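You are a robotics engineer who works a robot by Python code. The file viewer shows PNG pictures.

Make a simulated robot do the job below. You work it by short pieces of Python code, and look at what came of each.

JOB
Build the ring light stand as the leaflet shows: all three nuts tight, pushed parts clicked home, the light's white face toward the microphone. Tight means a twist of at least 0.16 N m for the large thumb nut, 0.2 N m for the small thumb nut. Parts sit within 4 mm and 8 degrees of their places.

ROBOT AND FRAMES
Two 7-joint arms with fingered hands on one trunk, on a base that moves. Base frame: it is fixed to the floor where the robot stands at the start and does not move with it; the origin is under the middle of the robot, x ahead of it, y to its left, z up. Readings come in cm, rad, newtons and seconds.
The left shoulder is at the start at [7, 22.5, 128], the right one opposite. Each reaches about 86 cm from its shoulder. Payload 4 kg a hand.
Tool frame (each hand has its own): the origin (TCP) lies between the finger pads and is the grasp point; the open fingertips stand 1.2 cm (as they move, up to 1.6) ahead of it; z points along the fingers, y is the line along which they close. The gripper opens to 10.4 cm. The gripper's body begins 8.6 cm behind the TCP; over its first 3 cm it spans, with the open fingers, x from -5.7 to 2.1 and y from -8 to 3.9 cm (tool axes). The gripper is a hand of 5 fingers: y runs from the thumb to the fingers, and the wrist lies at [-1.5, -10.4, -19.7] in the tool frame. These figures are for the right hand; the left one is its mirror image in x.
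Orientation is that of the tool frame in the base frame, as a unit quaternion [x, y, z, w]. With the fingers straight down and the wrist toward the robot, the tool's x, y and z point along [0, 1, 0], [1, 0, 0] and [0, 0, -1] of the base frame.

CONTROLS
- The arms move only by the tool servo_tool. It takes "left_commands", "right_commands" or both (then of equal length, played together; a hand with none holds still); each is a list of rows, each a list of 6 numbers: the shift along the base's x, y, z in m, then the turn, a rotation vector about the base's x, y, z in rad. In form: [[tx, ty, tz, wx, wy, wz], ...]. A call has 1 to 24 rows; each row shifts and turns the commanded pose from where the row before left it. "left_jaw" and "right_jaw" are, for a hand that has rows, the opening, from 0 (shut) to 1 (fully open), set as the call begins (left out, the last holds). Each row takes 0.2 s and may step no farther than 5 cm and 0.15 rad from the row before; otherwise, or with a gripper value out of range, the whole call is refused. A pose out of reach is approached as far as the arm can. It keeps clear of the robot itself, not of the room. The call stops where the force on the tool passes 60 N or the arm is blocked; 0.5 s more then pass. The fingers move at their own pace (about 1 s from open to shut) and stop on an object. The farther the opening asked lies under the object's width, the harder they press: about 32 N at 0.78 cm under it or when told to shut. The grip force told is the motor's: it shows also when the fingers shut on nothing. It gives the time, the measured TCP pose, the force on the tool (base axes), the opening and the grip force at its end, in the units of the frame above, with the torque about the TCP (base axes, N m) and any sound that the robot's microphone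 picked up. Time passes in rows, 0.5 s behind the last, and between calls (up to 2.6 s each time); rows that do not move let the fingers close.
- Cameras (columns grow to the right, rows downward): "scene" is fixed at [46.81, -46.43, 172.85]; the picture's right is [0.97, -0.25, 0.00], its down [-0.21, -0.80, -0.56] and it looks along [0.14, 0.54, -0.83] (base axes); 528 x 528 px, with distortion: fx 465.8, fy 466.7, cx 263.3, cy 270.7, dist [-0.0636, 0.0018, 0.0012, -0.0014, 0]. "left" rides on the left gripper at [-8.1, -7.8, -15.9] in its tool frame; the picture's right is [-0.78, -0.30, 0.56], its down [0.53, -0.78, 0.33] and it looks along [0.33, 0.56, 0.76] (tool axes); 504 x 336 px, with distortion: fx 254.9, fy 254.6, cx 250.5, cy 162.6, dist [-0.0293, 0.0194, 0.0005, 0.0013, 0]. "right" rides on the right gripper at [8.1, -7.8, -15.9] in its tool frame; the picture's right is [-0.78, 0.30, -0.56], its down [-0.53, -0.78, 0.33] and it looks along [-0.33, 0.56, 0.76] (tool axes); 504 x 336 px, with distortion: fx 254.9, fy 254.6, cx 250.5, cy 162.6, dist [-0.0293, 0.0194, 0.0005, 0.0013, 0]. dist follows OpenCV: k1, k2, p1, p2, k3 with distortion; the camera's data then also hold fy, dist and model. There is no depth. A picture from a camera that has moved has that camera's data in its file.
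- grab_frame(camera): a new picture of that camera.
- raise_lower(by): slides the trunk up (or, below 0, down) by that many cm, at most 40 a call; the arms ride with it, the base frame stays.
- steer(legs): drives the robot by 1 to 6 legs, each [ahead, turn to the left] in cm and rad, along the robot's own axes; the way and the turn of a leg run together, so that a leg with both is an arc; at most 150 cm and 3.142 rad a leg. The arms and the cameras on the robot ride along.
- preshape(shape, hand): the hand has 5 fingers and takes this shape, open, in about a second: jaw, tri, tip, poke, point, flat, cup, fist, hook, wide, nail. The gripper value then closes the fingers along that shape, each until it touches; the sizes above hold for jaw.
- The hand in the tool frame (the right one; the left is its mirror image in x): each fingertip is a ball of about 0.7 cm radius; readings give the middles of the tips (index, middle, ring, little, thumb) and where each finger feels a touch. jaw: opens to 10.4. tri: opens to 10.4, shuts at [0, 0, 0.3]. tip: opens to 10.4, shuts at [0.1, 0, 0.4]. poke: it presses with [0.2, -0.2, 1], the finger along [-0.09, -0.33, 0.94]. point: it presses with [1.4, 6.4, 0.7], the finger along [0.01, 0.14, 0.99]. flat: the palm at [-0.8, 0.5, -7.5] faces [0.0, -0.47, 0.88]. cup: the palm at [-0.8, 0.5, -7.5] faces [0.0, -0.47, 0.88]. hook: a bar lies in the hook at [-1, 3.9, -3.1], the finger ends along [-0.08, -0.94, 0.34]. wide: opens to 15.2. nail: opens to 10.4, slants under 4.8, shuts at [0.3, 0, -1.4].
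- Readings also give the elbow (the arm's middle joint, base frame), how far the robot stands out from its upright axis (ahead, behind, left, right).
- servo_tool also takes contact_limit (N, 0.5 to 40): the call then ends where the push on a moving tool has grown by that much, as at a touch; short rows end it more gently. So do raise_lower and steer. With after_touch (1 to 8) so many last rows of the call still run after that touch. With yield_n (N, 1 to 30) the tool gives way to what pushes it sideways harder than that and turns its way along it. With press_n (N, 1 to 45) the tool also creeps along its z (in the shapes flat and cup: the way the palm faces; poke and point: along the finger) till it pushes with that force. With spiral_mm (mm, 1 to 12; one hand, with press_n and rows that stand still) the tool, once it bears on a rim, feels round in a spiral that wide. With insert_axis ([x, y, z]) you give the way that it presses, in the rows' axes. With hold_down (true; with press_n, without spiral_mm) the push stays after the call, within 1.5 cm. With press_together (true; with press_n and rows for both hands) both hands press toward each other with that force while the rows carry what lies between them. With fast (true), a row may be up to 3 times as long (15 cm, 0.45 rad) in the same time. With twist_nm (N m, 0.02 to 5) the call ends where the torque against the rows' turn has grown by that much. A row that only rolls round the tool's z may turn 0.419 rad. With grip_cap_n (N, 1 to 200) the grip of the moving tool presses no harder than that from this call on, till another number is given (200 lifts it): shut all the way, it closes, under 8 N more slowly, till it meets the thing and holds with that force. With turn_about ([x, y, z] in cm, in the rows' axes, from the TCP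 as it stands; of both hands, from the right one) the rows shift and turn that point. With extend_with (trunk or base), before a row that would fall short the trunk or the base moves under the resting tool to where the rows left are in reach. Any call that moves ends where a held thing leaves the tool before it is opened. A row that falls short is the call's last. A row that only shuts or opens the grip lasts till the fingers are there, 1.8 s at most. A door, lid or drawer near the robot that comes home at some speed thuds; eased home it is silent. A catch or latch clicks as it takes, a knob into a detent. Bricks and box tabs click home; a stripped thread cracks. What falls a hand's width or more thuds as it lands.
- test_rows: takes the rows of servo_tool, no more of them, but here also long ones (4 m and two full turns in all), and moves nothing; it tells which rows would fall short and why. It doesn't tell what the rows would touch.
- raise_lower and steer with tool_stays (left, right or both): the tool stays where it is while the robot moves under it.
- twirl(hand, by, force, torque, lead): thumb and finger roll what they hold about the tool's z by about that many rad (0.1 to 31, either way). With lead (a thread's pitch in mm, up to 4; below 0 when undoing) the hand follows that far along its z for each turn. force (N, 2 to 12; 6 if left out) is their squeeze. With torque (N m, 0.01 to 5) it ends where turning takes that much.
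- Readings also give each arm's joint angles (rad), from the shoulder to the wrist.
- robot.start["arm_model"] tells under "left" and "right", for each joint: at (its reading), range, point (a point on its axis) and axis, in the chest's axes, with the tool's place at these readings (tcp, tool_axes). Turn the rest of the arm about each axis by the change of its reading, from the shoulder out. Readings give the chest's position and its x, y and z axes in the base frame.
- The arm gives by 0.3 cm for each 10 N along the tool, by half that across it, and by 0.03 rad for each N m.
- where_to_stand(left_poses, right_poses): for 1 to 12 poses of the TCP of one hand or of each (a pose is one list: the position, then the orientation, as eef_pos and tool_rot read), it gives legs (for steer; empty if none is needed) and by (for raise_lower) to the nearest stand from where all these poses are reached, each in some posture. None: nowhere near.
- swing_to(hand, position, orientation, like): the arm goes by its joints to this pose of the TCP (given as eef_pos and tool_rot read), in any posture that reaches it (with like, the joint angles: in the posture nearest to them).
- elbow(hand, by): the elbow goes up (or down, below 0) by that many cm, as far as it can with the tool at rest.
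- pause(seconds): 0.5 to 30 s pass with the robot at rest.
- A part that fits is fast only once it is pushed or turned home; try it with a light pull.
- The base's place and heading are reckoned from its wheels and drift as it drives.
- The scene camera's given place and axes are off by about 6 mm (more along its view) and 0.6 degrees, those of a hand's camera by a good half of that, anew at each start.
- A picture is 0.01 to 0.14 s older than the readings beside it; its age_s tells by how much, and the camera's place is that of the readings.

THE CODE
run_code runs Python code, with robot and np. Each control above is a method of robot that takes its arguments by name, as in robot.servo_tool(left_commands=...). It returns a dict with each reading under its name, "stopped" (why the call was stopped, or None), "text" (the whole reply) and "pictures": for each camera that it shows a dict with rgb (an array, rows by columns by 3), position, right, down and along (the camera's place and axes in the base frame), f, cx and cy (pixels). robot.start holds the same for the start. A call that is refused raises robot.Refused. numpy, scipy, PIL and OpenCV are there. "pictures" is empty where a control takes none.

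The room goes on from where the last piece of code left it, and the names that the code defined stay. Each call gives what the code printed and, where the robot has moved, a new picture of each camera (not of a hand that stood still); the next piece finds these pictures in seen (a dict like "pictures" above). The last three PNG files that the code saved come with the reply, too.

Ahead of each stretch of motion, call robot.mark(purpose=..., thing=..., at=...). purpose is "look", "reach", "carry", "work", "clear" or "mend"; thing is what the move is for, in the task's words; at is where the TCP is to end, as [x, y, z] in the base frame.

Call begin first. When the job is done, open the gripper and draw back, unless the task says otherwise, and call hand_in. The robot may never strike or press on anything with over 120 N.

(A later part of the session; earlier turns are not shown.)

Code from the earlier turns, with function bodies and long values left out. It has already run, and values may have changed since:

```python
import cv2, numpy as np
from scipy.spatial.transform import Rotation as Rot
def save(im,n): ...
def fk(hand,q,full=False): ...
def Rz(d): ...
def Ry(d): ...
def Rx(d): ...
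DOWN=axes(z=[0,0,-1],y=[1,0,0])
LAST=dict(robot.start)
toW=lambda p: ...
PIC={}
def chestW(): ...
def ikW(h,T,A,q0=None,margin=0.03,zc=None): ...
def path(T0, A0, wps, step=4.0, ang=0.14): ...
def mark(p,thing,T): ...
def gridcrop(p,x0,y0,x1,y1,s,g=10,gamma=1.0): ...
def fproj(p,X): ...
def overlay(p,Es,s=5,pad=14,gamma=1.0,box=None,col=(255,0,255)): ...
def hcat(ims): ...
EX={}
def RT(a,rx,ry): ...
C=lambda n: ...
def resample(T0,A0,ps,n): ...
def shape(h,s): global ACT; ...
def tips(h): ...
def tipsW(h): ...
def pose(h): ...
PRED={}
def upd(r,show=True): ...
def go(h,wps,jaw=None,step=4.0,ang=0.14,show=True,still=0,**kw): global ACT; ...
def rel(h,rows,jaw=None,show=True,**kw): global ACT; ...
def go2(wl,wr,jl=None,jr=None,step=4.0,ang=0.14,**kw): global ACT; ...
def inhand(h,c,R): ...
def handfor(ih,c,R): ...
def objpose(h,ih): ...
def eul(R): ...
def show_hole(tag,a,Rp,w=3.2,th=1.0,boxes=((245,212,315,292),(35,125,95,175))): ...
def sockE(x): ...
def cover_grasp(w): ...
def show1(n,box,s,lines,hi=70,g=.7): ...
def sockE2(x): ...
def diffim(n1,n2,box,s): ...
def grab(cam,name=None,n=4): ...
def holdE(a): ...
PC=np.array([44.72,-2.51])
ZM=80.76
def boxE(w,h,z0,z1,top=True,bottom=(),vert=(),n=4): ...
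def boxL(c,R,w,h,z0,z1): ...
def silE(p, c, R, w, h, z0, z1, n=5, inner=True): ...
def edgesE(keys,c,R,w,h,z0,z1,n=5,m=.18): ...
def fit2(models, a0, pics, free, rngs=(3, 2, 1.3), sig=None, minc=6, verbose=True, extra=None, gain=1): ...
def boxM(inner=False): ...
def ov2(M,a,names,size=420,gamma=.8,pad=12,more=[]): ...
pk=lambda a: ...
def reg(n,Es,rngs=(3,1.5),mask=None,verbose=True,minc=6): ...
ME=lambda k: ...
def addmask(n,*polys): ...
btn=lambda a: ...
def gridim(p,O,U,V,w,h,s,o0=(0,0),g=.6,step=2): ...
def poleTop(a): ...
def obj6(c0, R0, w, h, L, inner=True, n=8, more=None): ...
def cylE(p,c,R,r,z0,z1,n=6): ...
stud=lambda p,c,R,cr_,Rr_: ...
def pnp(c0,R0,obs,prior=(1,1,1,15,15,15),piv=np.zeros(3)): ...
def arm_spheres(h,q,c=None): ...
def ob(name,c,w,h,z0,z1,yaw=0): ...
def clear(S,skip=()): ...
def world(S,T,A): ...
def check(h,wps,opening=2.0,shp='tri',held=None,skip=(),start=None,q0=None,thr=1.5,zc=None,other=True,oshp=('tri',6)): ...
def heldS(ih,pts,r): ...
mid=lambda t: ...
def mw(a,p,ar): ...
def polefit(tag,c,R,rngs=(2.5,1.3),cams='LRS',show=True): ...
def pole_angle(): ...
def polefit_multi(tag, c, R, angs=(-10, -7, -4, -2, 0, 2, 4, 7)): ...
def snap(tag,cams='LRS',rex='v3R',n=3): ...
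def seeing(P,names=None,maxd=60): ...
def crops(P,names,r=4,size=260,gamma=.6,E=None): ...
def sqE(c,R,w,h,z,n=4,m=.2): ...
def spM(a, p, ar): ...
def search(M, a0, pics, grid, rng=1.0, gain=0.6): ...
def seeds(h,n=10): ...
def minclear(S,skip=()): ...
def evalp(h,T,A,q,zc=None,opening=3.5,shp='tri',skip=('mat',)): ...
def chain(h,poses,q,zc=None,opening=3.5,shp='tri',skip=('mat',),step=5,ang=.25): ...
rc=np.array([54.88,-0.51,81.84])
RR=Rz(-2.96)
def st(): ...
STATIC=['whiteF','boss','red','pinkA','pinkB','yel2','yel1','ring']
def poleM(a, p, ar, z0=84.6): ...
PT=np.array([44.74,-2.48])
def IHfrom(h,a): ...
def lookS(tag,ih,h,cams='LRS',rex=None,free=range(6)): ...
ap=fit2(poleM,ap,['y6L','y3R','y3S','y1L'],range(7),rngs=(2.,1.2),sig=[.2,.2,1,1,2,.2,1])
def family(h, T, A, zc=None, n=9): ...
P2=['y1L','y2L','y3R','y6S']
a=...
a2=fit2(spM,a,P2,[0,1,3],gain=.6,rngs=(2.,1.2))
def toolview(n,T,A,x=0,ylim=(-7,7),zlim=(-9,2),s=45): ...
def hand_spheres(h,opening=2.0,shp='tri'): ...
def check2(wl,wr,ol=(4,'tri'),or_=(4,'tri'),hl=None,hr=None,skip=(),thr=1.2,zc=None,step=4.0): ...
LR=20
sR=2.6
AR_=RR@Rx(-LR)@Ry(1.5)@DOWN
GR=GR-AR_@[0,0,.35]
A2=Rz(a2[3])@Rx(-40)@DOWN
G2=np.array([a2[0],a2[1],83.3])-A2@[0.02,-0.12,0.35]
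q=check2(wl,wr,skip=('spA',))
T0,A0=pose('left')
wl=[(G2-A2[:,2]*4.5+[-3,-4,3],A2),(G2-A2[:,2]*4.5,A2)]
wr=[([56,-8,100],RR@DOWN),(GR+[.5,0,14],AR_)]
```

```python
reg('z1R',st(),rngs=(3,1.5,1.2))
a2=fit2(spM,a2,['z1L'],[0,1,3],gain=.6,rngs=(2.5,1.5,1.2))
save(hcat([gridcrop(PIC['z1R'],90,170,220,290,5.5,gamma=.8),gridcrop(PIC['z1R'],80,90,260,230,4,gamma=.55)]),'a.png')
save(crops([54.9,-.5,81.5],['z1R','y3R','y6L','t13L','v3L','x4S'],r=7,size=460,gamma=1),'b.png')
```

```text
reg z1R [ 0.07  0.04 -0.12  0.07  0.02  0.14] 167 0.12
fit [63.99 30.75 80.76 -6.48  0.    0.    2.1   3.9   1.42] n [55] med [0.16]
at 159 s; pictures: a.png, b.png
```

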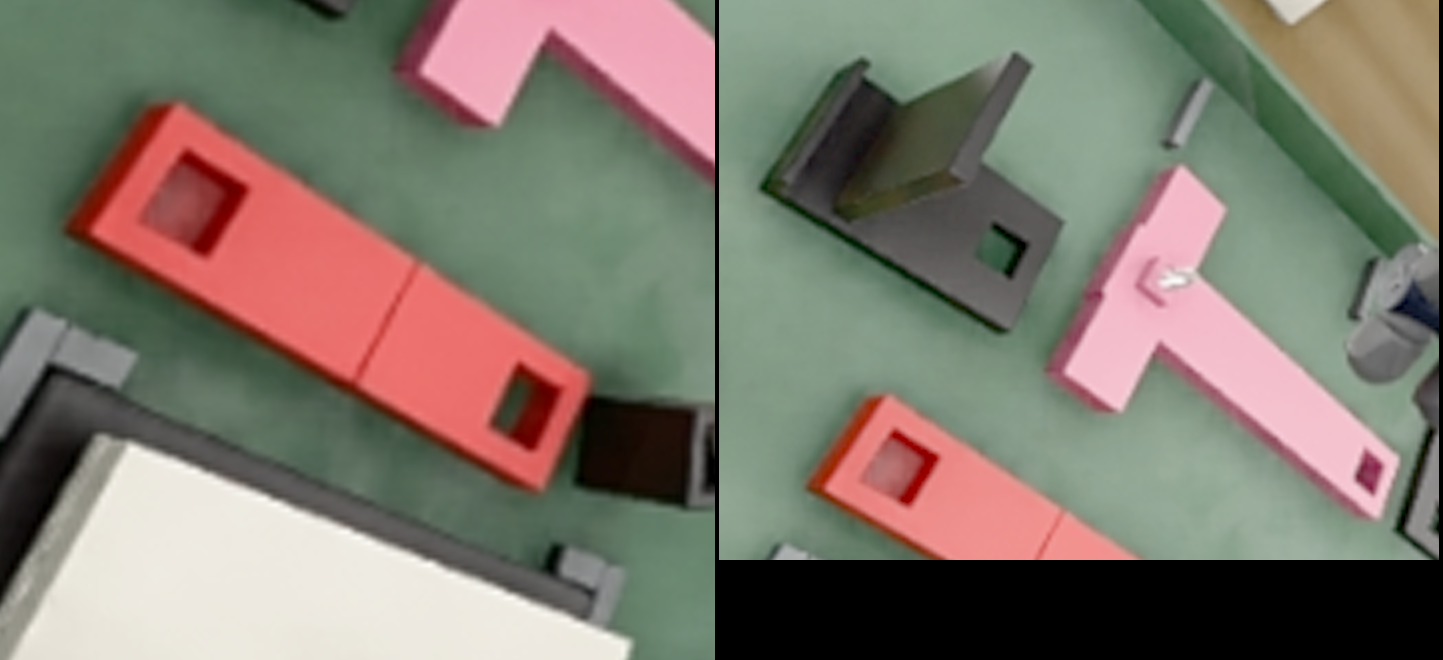

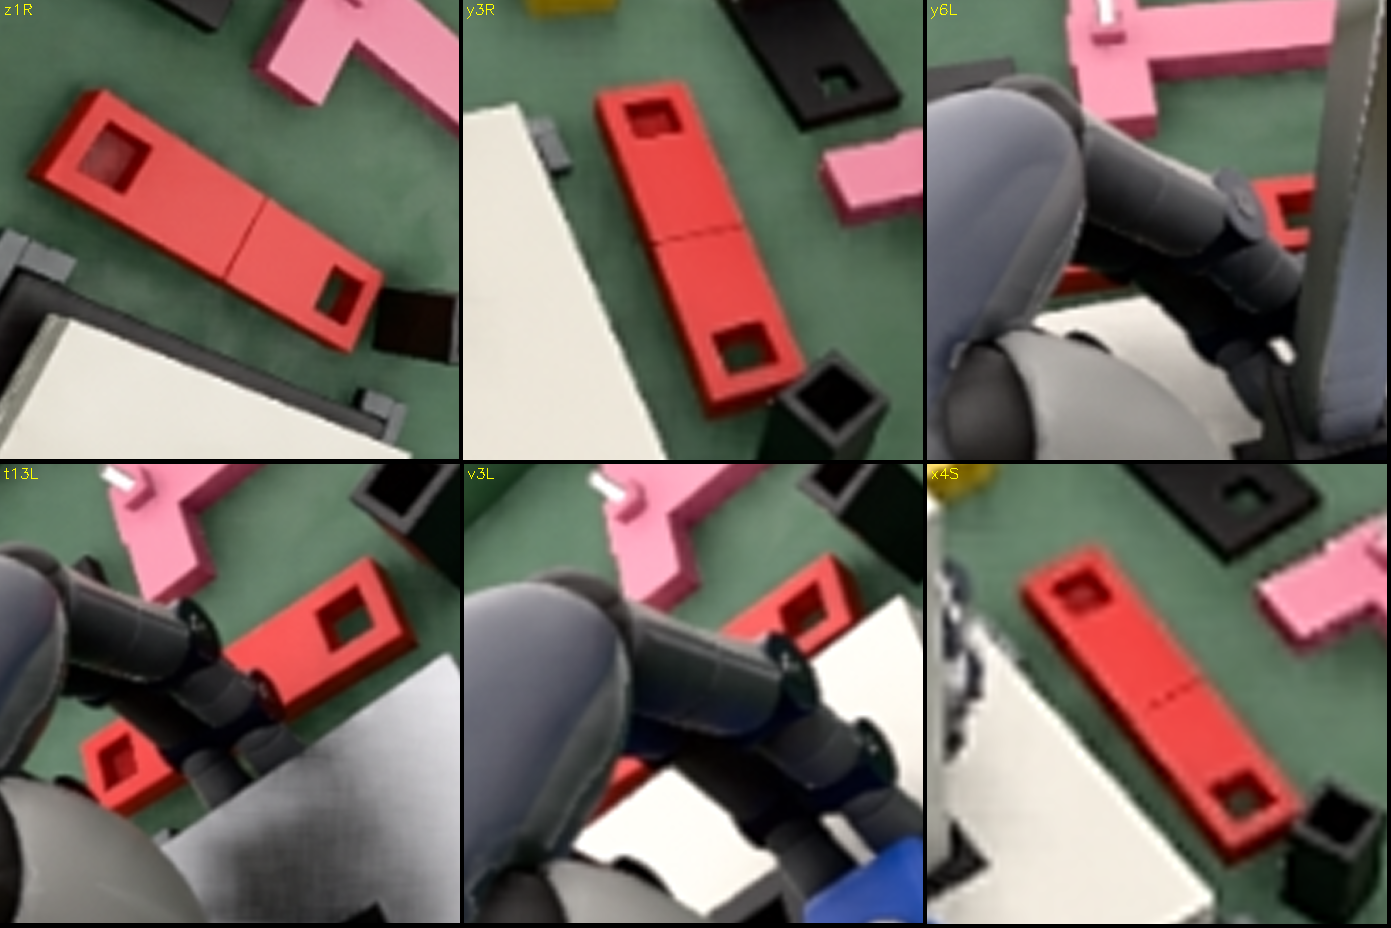

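```python
mark('reach','red arm',pose('right')[0])
ACT={'right'};r=robot.elbow(hand='right',by=-12);upd(r)
print(toW(LAST['right_elbow']))
check('right',[(GR+[.3,0,4],AR_),(GR+[.2,0,0],AR_)],opening=3.7,thr=3)
```

```text
t 160.3 stopped: None | chest z 128.11
  right [55.84  1.97 96.34] y [ 1.   -0.06 -0.03] z [-0.05 -0.34 -0.94] F [0.13 0.06 0.8 ] M [0.   0.   0.01] w 3.85 g 0.0 
    q [ 0.69 -0.19 -0.82  1.42 -0.3  -1.83  0.64]
  > right hand out of reach, approached as far as the arm can: row 1
[ 28.57 -15.26 104.74]
right n 9 ik err 0.00 q [ 0.56 -0.17 -0.89  1.15 -0.36 -1.5   0.82] margin 0.21 j 6 other arm 19.6 elbow [ 25.38 -15.45 101.41]
    mat 0.1 at 8 [0.9, 2.4, 0.4]
    cover 0.2 at 8 [-0.0, -3.4, -1.6]
    brA 0.9 at 8 [0.9, 2.9, -0.5]
    brAu 2.8 at 8 [1.0, 3.4, -6.5]
    pole 1.2 at 8 arm
    stud 1.2 at 6 arm
    baseplate 0.6 at 8 [-0.0, -2.6, 0.3]
    hx0 0.5 at 8 [-0.0, -2.6, 0.3]
    hy0 1.7 at 8 [-0.0, -2.6, 0.3]
at 160 s; pictures: scene
```

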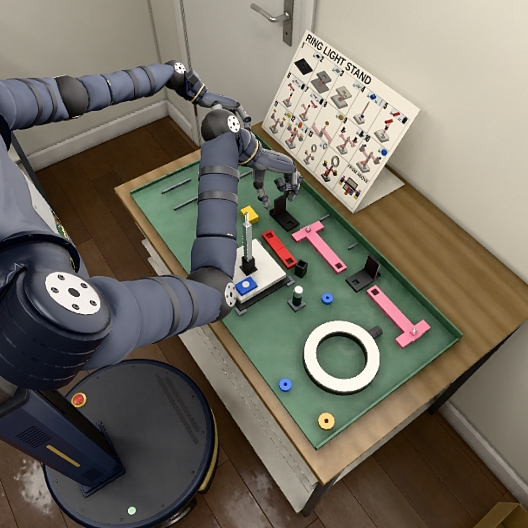

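```python
A2=Rz(a2[3])@Rx(-40)@DOWN;G2=np.array([a2[0],a2[1],83.3])-A2@[0.02,-0.12,0.35]
mark('reach','red arm',GR+[.2,0,2.2])
r=go2([(G2,A2)],[(GR+[.35,0,5],AR_),(GR+[.25,0,2.2],AR_,1.5)],jl=.36)
print(toW(LAST['right_elbow']))
mark('reach','spacer',G2)
r=rel('left',[[0,0,0]],jaw=0.0,grip_cap_n=10)
snap('z2',rex=None,n=4)
reg('z2R',st(),rngs=(3,1.5,1.2))
b=fit2(spM,a2,['z2L'],[0,1,3],gain=.6,rngs=(2.5,1.5,1.2));IH=inhand('left',b[:3],Rz(b[3]));print(IH)
print(tipsW('right'),tips('right'))
save(hcat([overlay(C('z2R'),st(),2.4,box=(100,100,400,336)),crops(a2[:3]+[0,0,2],['z2L'],r=5,size=400,E=lambda p:spM(b,p,b))]),'a.png')
check('right',[(GR+[.2,0,0],AR_)],opening=3.7,thr=3)
```

```text
t 162.3 stopped: None | chest z 128.08
  left [64.11 30.88 83.59] y [ 0.99 -0.11  0.  ] z [-0.07 -0.64 -0.77] F [ 0.35  0.09 -0.3 ] M [-0.07 -0.01 -0.01] w 3.94 g 0.0 
    q [ 0.71  0.63 -0.68  0.72  1.89 -0.88 -0.49]
  right [54.89  2.45 84.41] y [ 1.   -0.06 -0.02] z [-0.04 -0.34 -0.94] F [ 0.27 -0.42  0.5 ] M [ 0.01 -0.   -0.03] w 3.85 g 0.0 
    q [ 0.79 -0.05 -1.25  1.22  0.02 -1.61  1.06]
  > left joints allow a turn about the tool's z of: [0.175, -1.745]
  > right joints allow a turn about the tool's z of: [0.524, -2.094]
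[ 30.77 -19.04 105.37]
t 163.8 stopped: None | chest z 128.08
  left [64.08 30.84 83.59] y [ 0.99 -0.11  0.  ] z [-0.07 -0.64 -0.77] F [-0.54 -0.02 -0.3 ] M [0.03 0.01 0.01] w 1.93 g 10.2 
    q [ 0.71  0.63 -0.68  0.72  1.89 -0.88 -0.49]
  > left_mean force: [0.07, 0.05, 0.16]
  > left_touch: [[-0.91, 1.01, 0.48], [0.89, 1.08, 0.34], -, -, [-0.1, -1.18, 0.34]]
  > right_mean force: [0.06, -0.17, 0.12]
  > left joints allow a turn about the tool's z of: [0.175, -1.745]
reg z2R [ 0.01 -0.    0.    0.16  0.02  0.13] 65 0.15
fit [64.   30.78 80.76 -6.94  0.    0.    2.1   3.9   1.42] n [43] med [0.41]
(array([ 1.77, -0.09,  2.21]), array([[-0.01,  0.77, -0.64],
       [ 1.  ,  0.01,  0.  ],
       [ 0.01, -0.64, -0.77]]))
[[57.55  3.01 83.64]
 [57.37  1.29 84.22]
 [54.29  2.06 90.59]
 [54.11  1.28 91.45]
 [52.11  2.48 84.16]] [[ 0.93  2.64  0.42]
 [-0.89  2.56  0.46]
 [-2.51 -0.71 -5.65]
 [-3.54 -0.86 -6.18]
 [-0.03 -2.76  0.34]]
right n 2 ik err 0.00 q [ 0.77 -0.06 -1.26  1.15  0.01 -1.55  1.07] margin 0.35 j 2 other arm 17.1 elbow [ 30.56 -18.84 104.94]
    mat 0.1 at 1 [0.9, 2.4, 0.4]
    cover 0.2 at 1 [-0.0, -3.4, -1.6]
    brA 0.9 at 1 [0.9, 2.9, -0.5]
    brAu 2.8 at 1 [1.0, 3.4, -6.5]
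    pole 0.4 at 1 arm
    stud -0.2 at 1 arm
    baseplate 0.6 at 1 [-0.0, -2.6, 0.3]
    hx0 0.5 at 1 [-0.0, -2.6, 0.3]
    hy0 1.7 at 1 [-0.0, -2.6, 0.3]
at 164 s; pictures: scene, right, left, a.png
```

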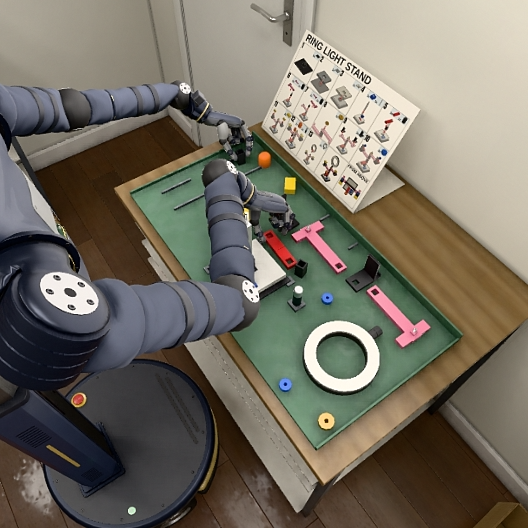

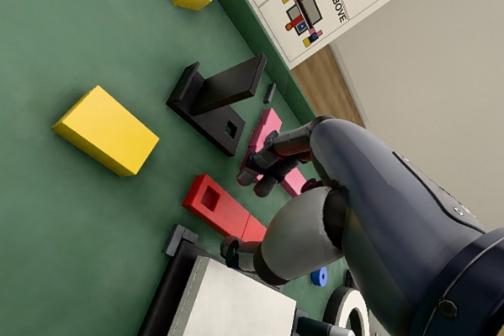

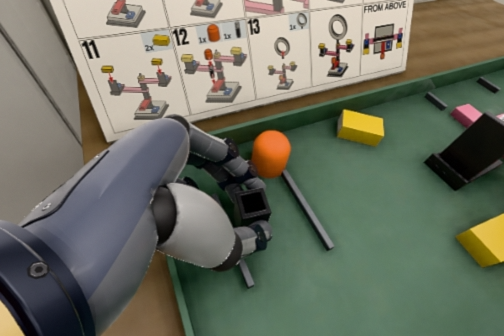

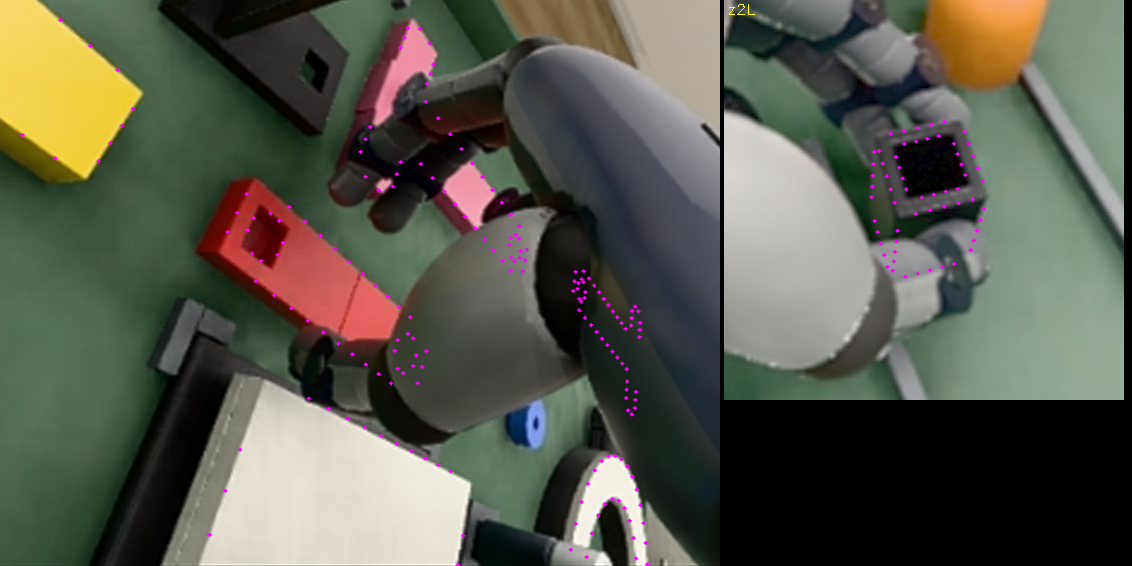

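```python
T,A=pose('right')
mark('reach','red arm',T+[.42,-.25,-2.0])
r=rel('right',[[.25,-.15,-.1],[.17,-.1,-.2]],jaw=.325,show=False)
print(tipsW('right'))
r=rel('right',[[0,0,-.3]]*4+[[0,0,-.15]]*5,contact_limit=2)
print(tipsW('right'))
snap('z3','R',rex=None,n=3);reg('z3R',st(),rngs=(3,1.5,1.2))
save(overlay(C('z3R'),st(),3.4,box=(120,120,360,336)),'a.png')
```

```text
[[57.66  2.8  83.41]
 [57.56  1.05 84.09]
 [54.67  1.81 90.33]
 [54.49  0.84 91.22]
 [52.83  2.16 83.96]]
t 167.0 stopped: None | chest z 128.1
  right [55.09  2.34 82.51] y [ 1.   -0.06 -0.02] z [-0.04 -0.34 -0.94] F [0.1  0.28 1.5 ] M [ 0.02 -0.03  0.02] w 3.21 g 0.2 
    q [ 0.91 -0.04 -1.48  1.15  0.22 -1.52  1.22]
  > left_touch: [[-0.87, 1.04, 0.4], [0.88, 0.95, 0.31], -, -, [0.02, -1.23, 0.32]]
  > right_touch: [[1.24, 2.4, 1.16], -, -, -, -]
  > right joints allow a turn about the tool's z of: [0.524, -1.92]
  > the right forearm leant on something, up to 12 N
[[57.48  2.96 81.77]
 [57.39  1.21 82.45]
 [54.49  1.82 88.55]
 [54.33  0.99 89.58]
 [52.55  2.37 82.25]]
reg z3R [ 0.04  0.09 -0.07  0.23 -0.06  0.  ] 53 0.09
at 167 s; pictures: scene, right, a.png
```

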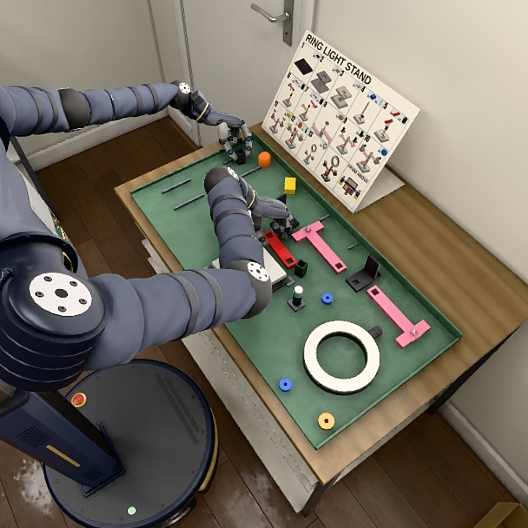

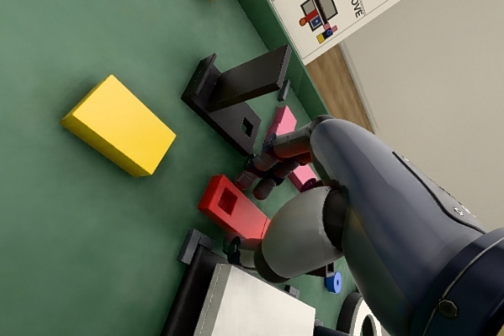

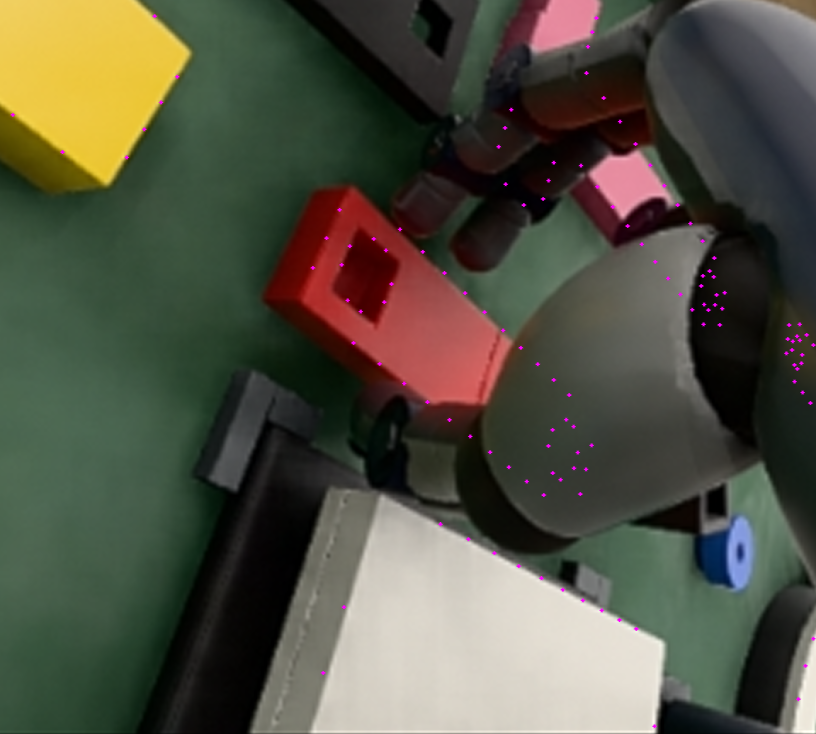

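```python
q=np.array(LAST['right_joint angles']);print(minclear(arm_spheres('right',q),('mat',)),toW(LAST['right_elbow']))
def seg_clear(h,q,zc=None):
    c=chestW().copy()
    if zc is not None:c[2]=zc
    p=fk(h,q,True)[2];P=c+p[3]+np.linspace(0,1,60)[:,None]*(p[5]-p[3]);d=np.linalg.norm(P-np.c_[np.tile(PC,(60,1)),np.clip(P[:,2],84,102.8)],axis=1);return round(d.min(),2),round(d.argmin()/59,2)
print('axis distance now',seg_clear('right',q),'before',seg_clear('right',np.array([0.79,-0.05,-1.25,1.22,0.02,-1.61,1.06])))
T,A=pose('right')
for ry in(0,-4):
  for zc in(128,134,139,142):
    A1=Ry(ry)@A;out=[]
    for q3 in(-.6,-.9,-1.2,-1.5,-1.8,-2.1):
        q0=q.copy();q0[2]=q3
        for it in range(6):
            q0,e=ikW('right',T,A1,q0,zc=zc);d=q3-q0[2];qq=q0.copy();q0[2]+=d*1.5
        out.append((round(qq[2],2),round(e,2),seg_clear('right',qq,zc)[0]))
    print(ry,zc,[tuple(map(float,o)) for o in out])
save(gridcrop(seen['scene']['rgb'],180,150,320,320,5),'a.png')
```

```text
(-0.8, 'stud') [ 33.54 -19.68 107.83]
axis distance now (np.float64(3.98), np.float64(0.68)) before (np.float64(5.13), np.float64(0.68))
0 128 [(-0.62, 0.0, 7.91), (-0.91, 0.0, 6.39), (-1.2, 0.0, 4.89), (-1.5, 0.0, 3.82), (-1.8, 0.0, 3.97), (-2.09, 0.0, 5.24)]
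0 134 [(-0.61, 0.0, 7.96), (-0.9, 0.0, 6.82), (-1.2, 0.0, 5.77), (-1.5, 0.0, 5.16), (-1.8, 0.0, 5.27), (-2.1, 0.0, 6.06)]
0 139 [(-0.6, 0.0, 8.11), (-0.9, 0.0, 7.45), (-1.2, 0.0, 6.92), (-1.5, 0.0, 6.64), (-1.8, 0.0, 6.7), (-2.1, 0.0, 7.09)]
0 142 [(-0.85, 0.0, 8.26), (-0.9, 0.0, 8.23), (-1.2, 0.0, 8.04), (-1.5, 0.0, 7.96), (-1.8, 0.0, 7.98), (-2.1, 0.0, 8.11)]
-4 128 [(-0.62, 0.0, 8.75), (-0.91, 0.0, 7.33), (-1.21, 0.0, 5.86), (-1.5, 0.0, 4.61), (-1.8, 0.0, 4.2), (-2.09, 0.0, 5.1)]
-4 134 [(-0.61, 0.0, 8.77), (-0.9, 0.0, 7.68), (-1.2, 0.0, 6.56), (-1.5, 0.0, 5.7), (-1.8, 0.0, 5.47), (-2.1, 0.0, 6.02)]
-4 139 [(-0.6, 0.0, 8.74), (-0.9, 0.0, 8.05), (-1.2, 0.0, 7.4), (-1.5, 0.0, 6.96), (-1.8, 0.0, 6.85), (-2.1, 0.0, 7.12)]
-4 142 [(-0.72, 0.0, 8.72), (-0.9, 0.0, 8.52), (-1.2, 0.0, 8.24), (-1.5, 0.0, 8.06), (-1.8, 0.0, 8.02), (-2.1, 0.0, 8.12)]
at 167 s; pictures: a.png
```

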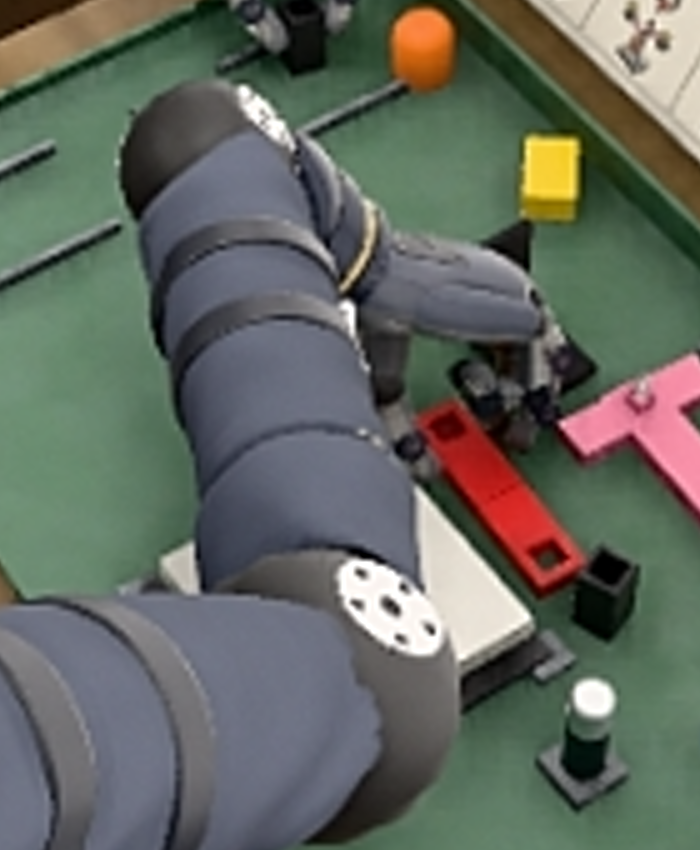

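```python
T,A=pose('right')
mark('mend','red arm',T)
ACT={'left','right'};PRED['left']=(pose('left')[0]+[0,0,10],pose('left')[1])
r=robot.raise_lower(by=10,tool_stays='right');upd(r)
print(seg_clear('right',np.array(LAST['right_joint angles'])),tipsW('right'))
snap('z4',rex=None,n=3);reg('z4R',st(),rngs=(3,1.5,1.2));reg('z4L',st(),rngs=(3,1.5,1.2))
save(hcat([overlay(C('z4R'),st(),2.6,box=(120,120,360,336)),overlay(C('z4S'),st()+[poleM(ap,C('z4S'),ap)],4,box=(190,170,320,320))]),'a.png')
```

```text
t 169.2 stopped: None | chest z 138.25
  left [63.94 30.8  93.62] y [ 0.99 -0.11  0.  ] z [-0.07 -0.64 -0.76] F [-0.73  0.05  0.4 ] M [-0.01  0.04 -0.03] w 1.78 g 9.5 
    q [ 0.72  0.64 -0.71  0.72  1.93 -0.87 -0.5 ]
  right [55.16  2.29 82.49] y [ 1.   -0.06 -0.02] z [-0.04 -0.34 -0.94] F [-1.5   0.55  4.9 ] M [ 0.05 -0.12 -0.01] w 3.36 g 0.0 
    q [ 0.81 -0.18 -1.56  0.72  0.16 -1.22  1.29]
  > left_touch: [[-0.89, 0.96, 0.4], [0.95, 1.02, 0.42], -, -, [0.02, -1.15, 0.32]]
  > right_touch: [[1.35, 2.34, 1.19], -, -, -, -]
  > the right forearm leant on something, up to 11 N
(np.float64(6.15), np.float64(0.71)) [[57.47  2.97 81.7 ]
 [57.46  1.15 82.43]
 [54.55  1.77 88.53]
 [54.38  0.94 89.56]
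 [52.62  2.32 82.22]]
reg z4R [ 0.12  0.03 -0.12  0.2  -0.02  0.1 ] 44 0.13
reg z4L [0.07 0.03 0.01 0.04 0.05 0.05] 90 0.13
at 169 s; pictures: scene, left, a.png
```

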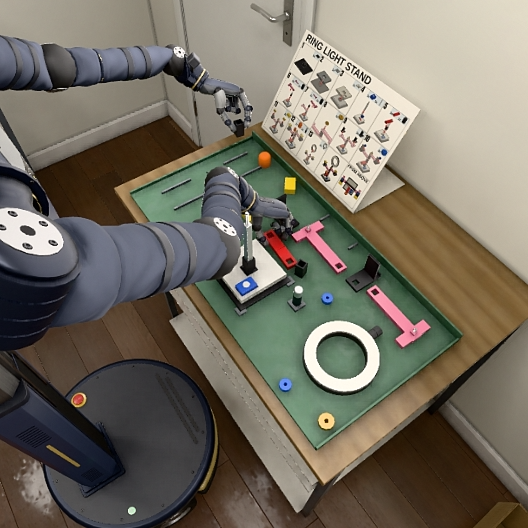

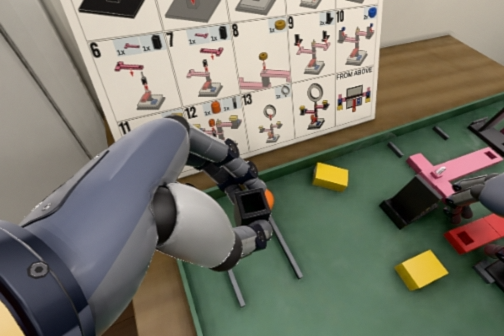

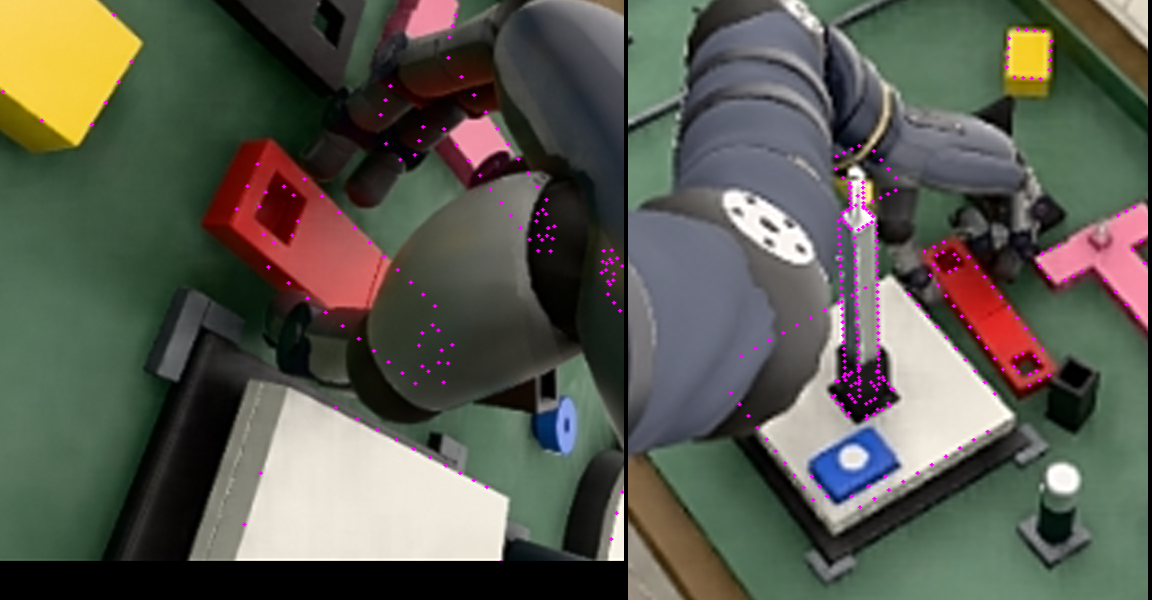

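```python
T,A=pose('right');tp=tipsW('right')
mark('reach','red arm',T+[.2,0,-.2])
w=np.radians([3,-4.5,0])/2
r=rel('right',[[.13,0,.04,*w],[.12,0,.03,*w]],turn_about=tp[0]-T)
print(tipsW('right'),seg_clear('right',np.array(LAST['right_joint angles'])))
r=rel('right',[[0,0,0]],jaw=0.0,grip_cap_n=14)
print(tipsW('right'))
snap('z5','RS',rex=None,n=3);reg('z5R',[ME(k) for k in STATIC if k!='red'],rngs=(3,1.5,1.2))
save(hcat([overlay(C('z5R'),st(),2.6,box=(120,120,360,336)),overlay(C('z5S'),st(),6,box=(240,190,330,290))]),'a.png')
```

```text
t 170.0 stopped: None | chest z 138.01
  right [55.51  2.   82.19] y [ 1.   -0.06  0.05] z [ 0.03 -0.29 -0.96] F [-1.4   0.83  3.7 ] M [ 0.02  0.   -0.01] w 3.36 g 0.1 
    q [ 0.79 -0.12 -1.58  0.82  0.09 -1.21  1.39]
  > left_touch: [[-0.9, 0.97, 0.3], [0.89, 1.03, 0.25], -, -, [-0.11, -1.18, 0.27]]
  > right_touch: [[1.3, 2.73, 1.19], -, -, -, [0.32, -2.73, 1.03]]
  > right joints allow a turn about the tool's z of: [0.175, -1.571]
[[58.28  2.55 81.72]
 [57.81  0.87 82.25]
 [54.43  1.16 88.13]
 [54.19  0.28 89.1 ]
 [53.    2.05 81.73]] (np.float64(5.66), np.float64(0.75))
t 170.7 stopped: None | chest z 138.17
  right [55.55  2.   82.2 ] y [ 1.   -0.06  0.05] z [ 0.04 -0.29 -0.96] F [1.57 0.81 5.1 ] M [ 0.01 -0.07  0.  ] w 2.16 g 2.4 
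    q [ 0.79 -0.12 -1.58  0.81  0.09 -1.21  1.39]
  > left_mean force: [-0.01, 0.06, -0.15]
  > left_touch: [[-0.93, 1.03, 0.4], [0.92, 1.0, 0.28], -, -, [-0.11, -1.2, 0.32]]
  > right_mean force: [0.34, 0.44, 3.96]
  > right_touch: [[1.31, 1.83, 0.86], [-0.75, 1.21, 0.63], -, -, [0.17, -1.56, 0.54]]
  > right joints allow a turn about the tool's z of: [0.175, -1.571]
[[57.65  2.66 81.57]
 [57.34  0.87 82.09]
 [54.47  1.16 88.14]
 [54.22  0.28 89.11]
 [53.47  1.99 81.71]]
reg z5R [ 0.11  0.11 -0.    0.14 -0.04  0.07] 28 0.1
at 171 s; pictures: scene, right, a.png
```

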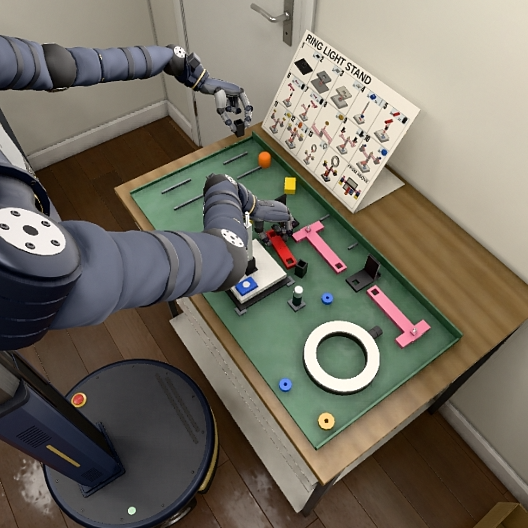

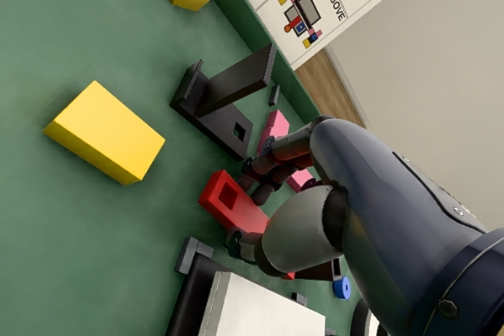

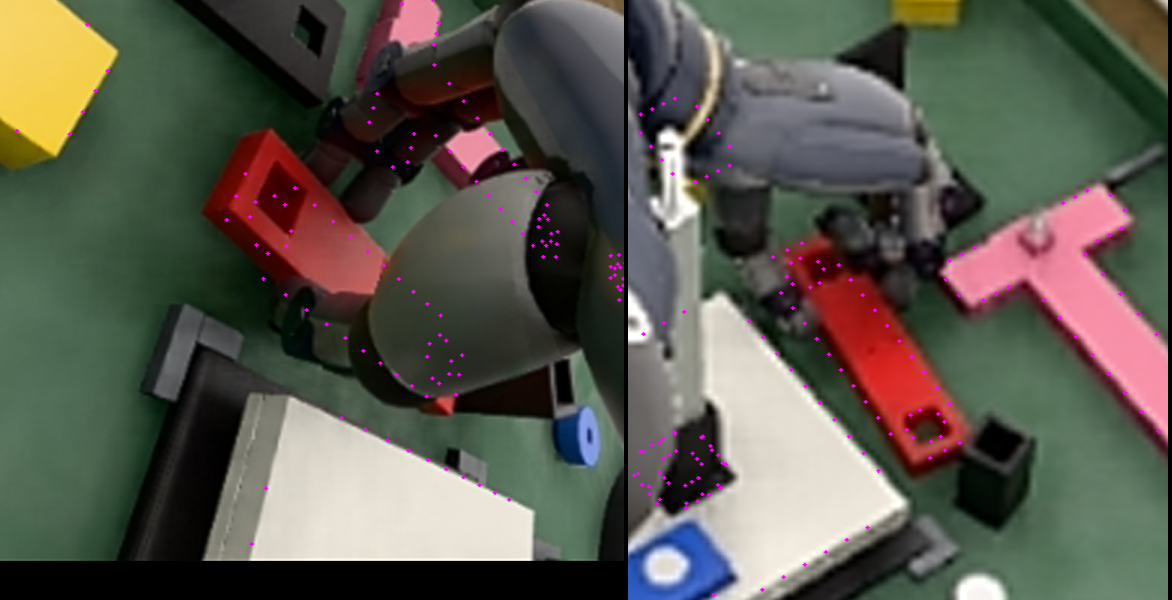

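```python
g=robot.grab_frame(camera='right');print(g['text'][:1500])
def barM(a,p,ar,w=2.8,L=11.78,th=1.06,holes=((4.49,1.5),(-4.51,1.5))):
    # x,y,zbottom,yaw,rx,ry  (centre of the bar)
    R=RT(*a[3:6]);Rr=RT(*ar[3:6]);k=silE(p,ar[:3],Rr,w,L,0,th,inner=True)
    E=[edgesE([kk],a[:3],R,w,L,0,th,n=(16 if kk[0]==1 else 4 if kk[0]==0 else 2),m=(.04 if kk[0]==1 else .2)) for kk in k]
    for y,s in holes:E.append(sqE(a[:3]+R@[0,y,0],R,s,s,th,3,.25))
    return np.vstack(E)
snap('z6','RS',rex=None,n=3);EX['z6R']=EX['z5R']
a=search(barM,[55.2,-.5,ZM,-5,0,0],['z6R','z6S'],{0:np.arange(-.6,.61,.15),1:np.arange(-.4,.41,.2),3:np.arange(-8,8,2)});print(a)
ab=fit2(barM,a,['z6R','z6S'],range(6),rngs=(2.5,1.5,1.2),sig=[.5,.5,.2,5,3,5])
save(crops(ab[:3],['z6R','z6S'],r=7.5,size=690,gamma=.8,E=lambda p:barM(ab,p,ab)),'a.png')
```

```text
taken
[55.35 -0.5  80.76 -9.    0.    0.  ]
fit [55.33 -0.57 80.77 -8.01  0.1   0.69] n [42, 82] med [0.19, 0.1]
at 171 s; pictures: a.png
```

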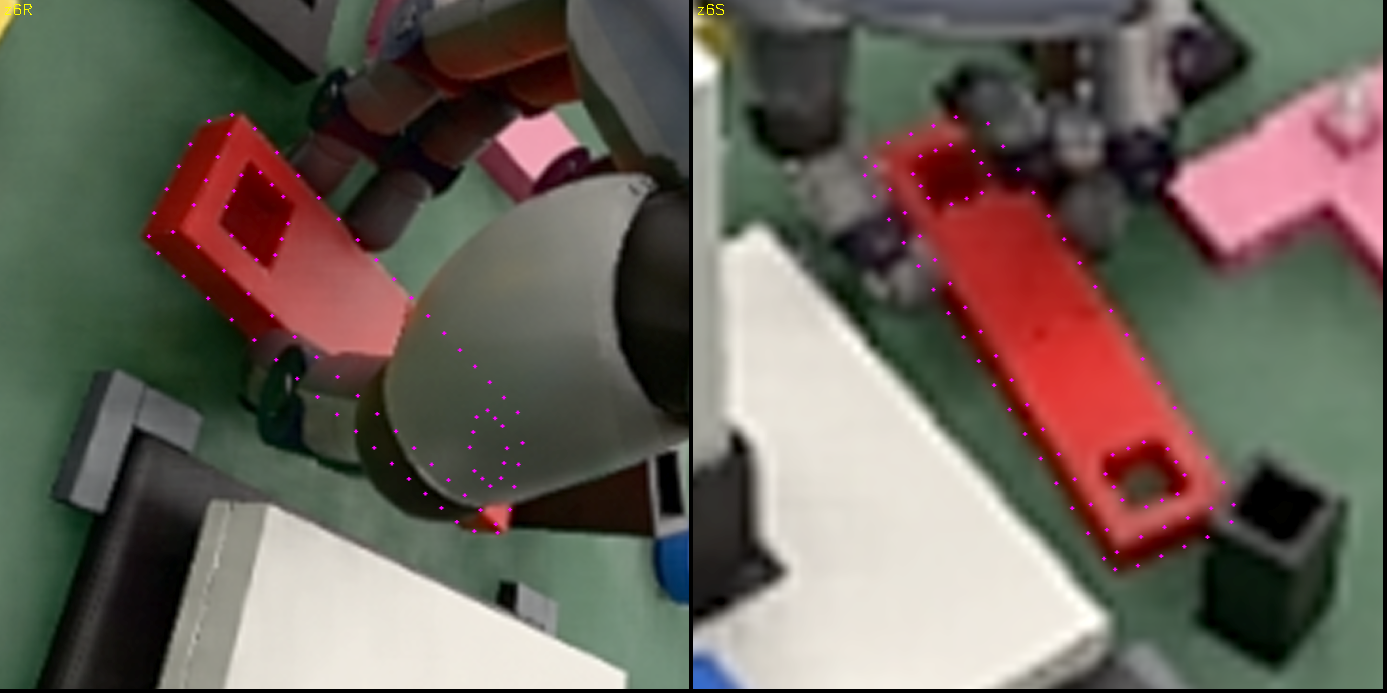

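```python
IR=inhand('right',ab[:3],RT(*ab[3:6]))
T,A=pose('right');mark('carry','red arm',T+[0.3,0,4])
r=rel('right',[[0,0,.1],[0,0,.2],[0,0,.4],[0.1,0,.8],[0.1,0,1.2],[0.1,0,1.3]])
print(tips('right'),seg_clear('right',np.array(LAST['right_joint angles'])))
def a6(c,R):
    e=Rot.from_matrix(R).as_euler('XYZ',degrees=True);return np.r_[c,e[2],e[0],e[1]]
STATIC=['whiteF','pinkA','pinkB','yel2','yel1','ring']
snap('z7',rex=None,n=3)
for n in('z7R','z7L'):reg(n,st(),rngs=(3,1.5,1.2))
a0=a6(*objpose('right',IR));print(a0)
ab=fit2(barM,a0,['z7R','z7S','z7L'],range(6),rngs=(4,2.5,1.5,1.2),sig=[.5,.5,.5,5,5,5])
save(crops(ab[:3],['z7R','z7S','z7L'],r=7.5,size=460,gamma=.8,E=lambda p:barM(ab,p,ab)),'a.png')
```

```text
t 172.4 stopped: None | chest z 138.17
  right [55.86  2.02 86.12] y [ 1.   -0.06  0.05] z [ 0.03 -0.29 -0.96] F [ 0.38  1.03 -1.1 ] M [ 0.02 -0.03 -0.01] w 1.99 g 9.7 
    q [ 0.83 -0.06 -1.54  0.99  0.11 -1.32  1.35]
  > left_touch: [[-0.88, 0.95, 0.45], [0.97, 1.05, 0.29], -, -, [-0.18, -1.16, 0.27]]
  > right_touch: [[0.94, 1.37, 0.48], [-0.74, 1.37, 1.12], -, -, [-0.15, -1.35, 0.41]]
  > right joints allow a turn about the tool's z of: [0.349, -1.92]
[[ 0.86  1.88  0.49]
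 [-0.85  1.64  0.38]
 [-2.54 -0.5  -6.48]
 [-3.69 -0.61 -6.84]
 [-0.14 -1.93  0.32]] (np.float64(6.74), np.float64(0.76))
reg z7R [ 0.02  0.1  -0.16  0.08  0.14  0.08] 51 0.16
reg z7L [ 0.09 -0.   -0.03  0.02 -0.04  0.1 ] 78 0.09
[55.64 -0.55 84.69 -8.    0.07  0.81]
fit [55.47 -0.43 84.09 -5.9   8.68  6.42] n [46, 82, 35] med [0.28, 0.16, 0.31]
at 172 s; pictures: scene, right, a.png
```

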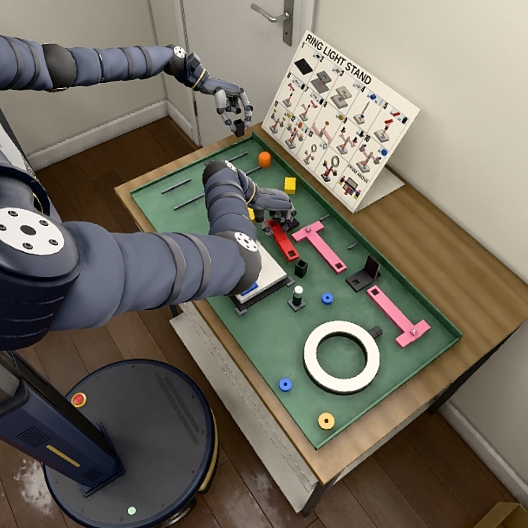

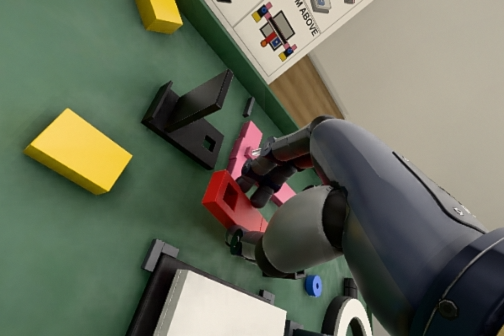

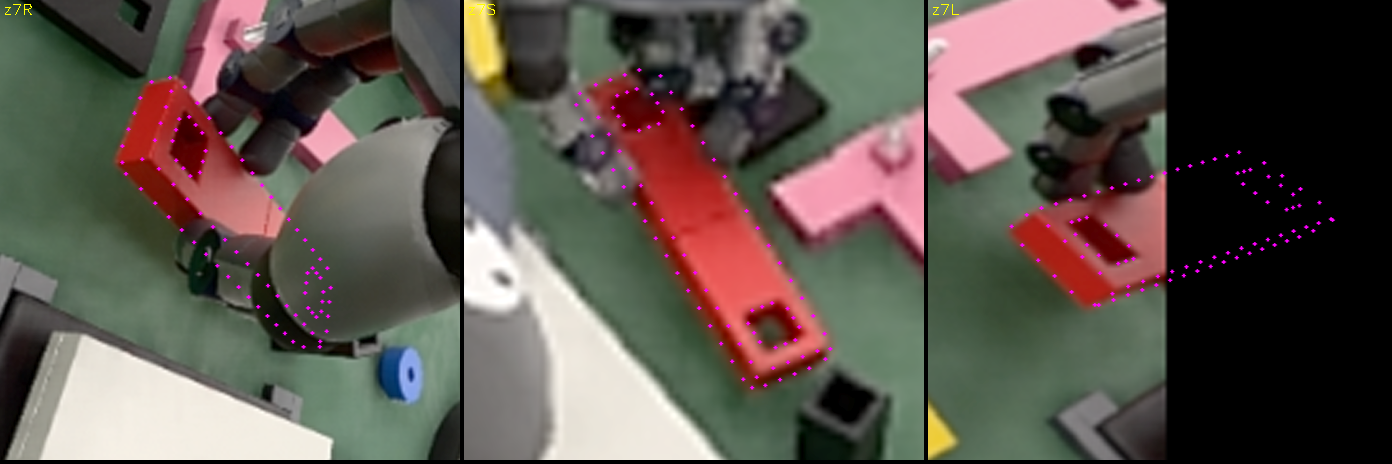

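```python
snap('z8',rex=None,n=3)
for k in 'RL':EX['z8'+k]=EX['z7'+k]
ab2=fit2(barM,ab,['z8R','z8S','z8L'],range(6),rngs=(2.5,1.5,1.2),sig=[.5,.5,.5,5,5,5])
T,A=pose('right');Rb=RT(*ab2[3:6])
for t in list(tips('right')[[0,1,4]])+[[0.94,1.37,0.48],[-0.74,1.37,1.12],[-0.15,-1.35,0.41]]: print(Rb.T@(T+A@np.array(t)-ab2[:3]))
save(gridcrop(PIC['z8R'],170,130,320,280,6,gamma=.7),'a.png')
```

```text
fit [55.47 -0.42 84.08 -5.83  8.79  6.45] n [46, 84, 35] med [0.3, 0.15, 0.29]
[1.88 3.4  1.2 ]
[1.58 1.88 1.98]
[-1.92  2.37  1.12]
[1.38 3.45 1.09]
[1.45 1.66 1.23]
[-1.34  2.35  1.14]
at 172 s; pictures: a.png
```

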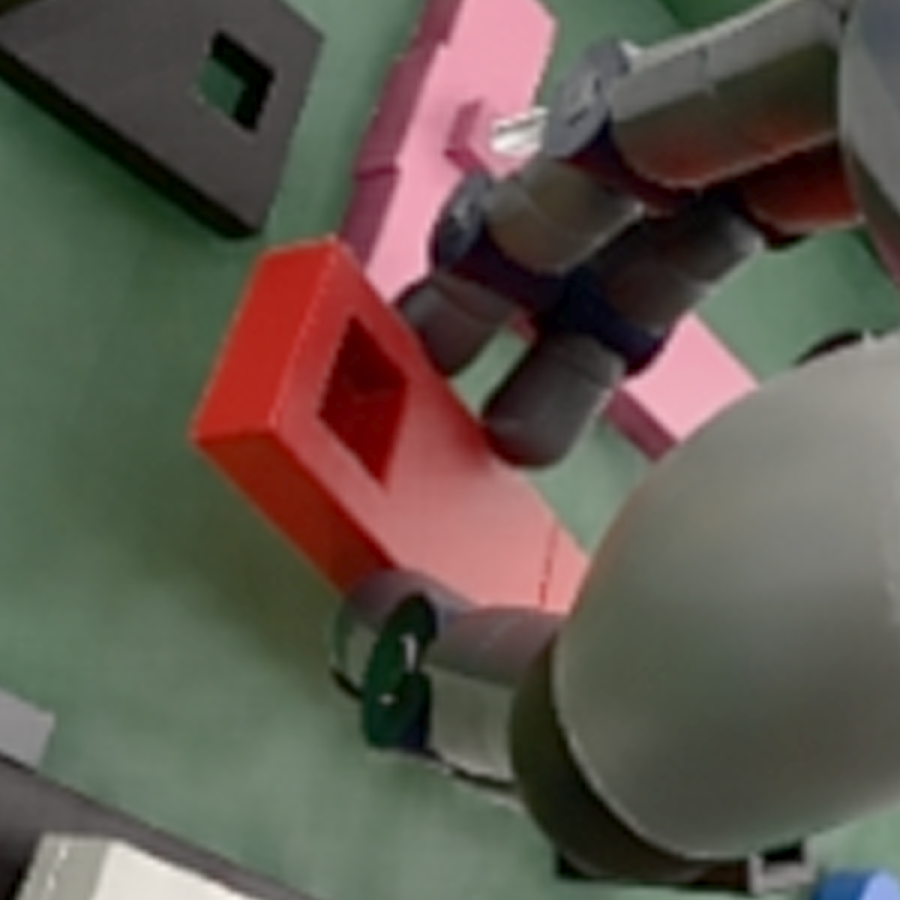

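```python
HB=np.array([0,-4.51,0])
Rb=RT(*ab2[3:6]);IR=inhand('right',ab2[:3]+Rb@HB,Rb)   # frame at the through hole's lower mouth
hr=heldS(IR,[(x,y,.5) for x in(-.9,.9) for y in(-.9,2,4,6,8,9.9)],.7)
Tp,Ap=handfor(IR,[*PT,103.8],Rz(90.7));Tq,_=handfor(IR,[*PC,88],Rz(90.7));print(Tp,Ap)
T0,A0=pose('right');TL0,AL0=pose('left')
def mid(A0,A1,t):return Rot.from_rotvec(t*Rot.from_matrix(A1@A0.T).as_rotvec()).as_matrix()@A0
wr=[(T0+[0,1,8],A0),([52,4,103],mid(A0,Ap,.2)),([44,3,107],mid(A0,Ap,.6)),(Tp+[0,0,.6],Ap),(Tp,Ap)]
AL=Rz(.7)@Rx(-40)@DOWN
wl=[([51,12,101],AL)]
hl=heldS(IH,[(0,0,1),(0,0,3)],1.4)
for zc in(138.2,144):
    q=check2(wl,wr,(2,'tri'),(2.6,'tri'),hl,hr,skip=('mat',),zc=zc,step=3,thr=2)
    check('right',[(Tq,Ap)],2.6,held=hr,start=(Tp,Ap),q0=q['right'],zc=zc,other=False,thr=2.5)
```

```text
[ 37.5   -2.65 105.47] [[-0.91 -0.06  0.42]
 [ 0.02  0.98  0.18]
 [-0.42  0.17 -0.89]]
n 18 between (np.float64(12.7), 17)
  left err 0.00 q [ 0.37  0.83 -0.78  1.9   0.75 -0.64  1.05] elbow [ 17.  46. 117.]
  right err 0.00 q [ 1.31  0.84 -1.95  2.3   0.38 -0.5   0.28] elbow [ 30. -46. 132.]
     ('right', 'sp3') (1.7, 0, [-6.9, 0.3, 4.6])
     ('right', 'stud') (1.0, 17, [-6.9, -1.4, 4.3])
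right n 8 ik err 0.00 q [ 0.85  0.74 -1.83  1.9   0.02 -0.29  0.29] margin 0.25 j 4 other arm 99.0 elbow [ 26.11 -43.39 120.86]
    pole -0.4 at 2 [-6.9, -1.4, 4.3]
    stud 0.0 at 0 [-6.9, -1.4, 4.3]
    spA -0.1 at 7 [-6.9, -1.4, 4.3]
n 18 between (np.float64(12.7), 17)
  left err 0.00 q [ 0.28  0.74 -0.75  1.75  0.77 -0.55  0.9 ] elbow [ 16.  44. 120.]
  right err 0.00 q [ 1.25  0.78 -2.06  2.18  0.07 -0.42  0.51] elbow [ 30. -45. 135.]
     ('right', 'sp3') (1.7, 0, [-6.9, 0.3, 4.6])
     ('right', 'stud') (1.0, 17, [-6.9, -1.4, 4.3])
right n 8 ik err 0.00 q [ 0.75  0.67 -1.82  1.7  -0.27 -0.19  0.52] margin 0.39 j 4 other arm 99.0 elbow [ 25.28 -41.4  123.75]
    pole -0.4 at 2 [-6.9, -1.4, 4.3]
    stud 0.0 at 0 [-6.9, -1.4, 4.3]
    spA -0.1 at 7 [-6.9, -1.4, 4.3]
at 172 s; pictures: none, as the robot has not moved
```

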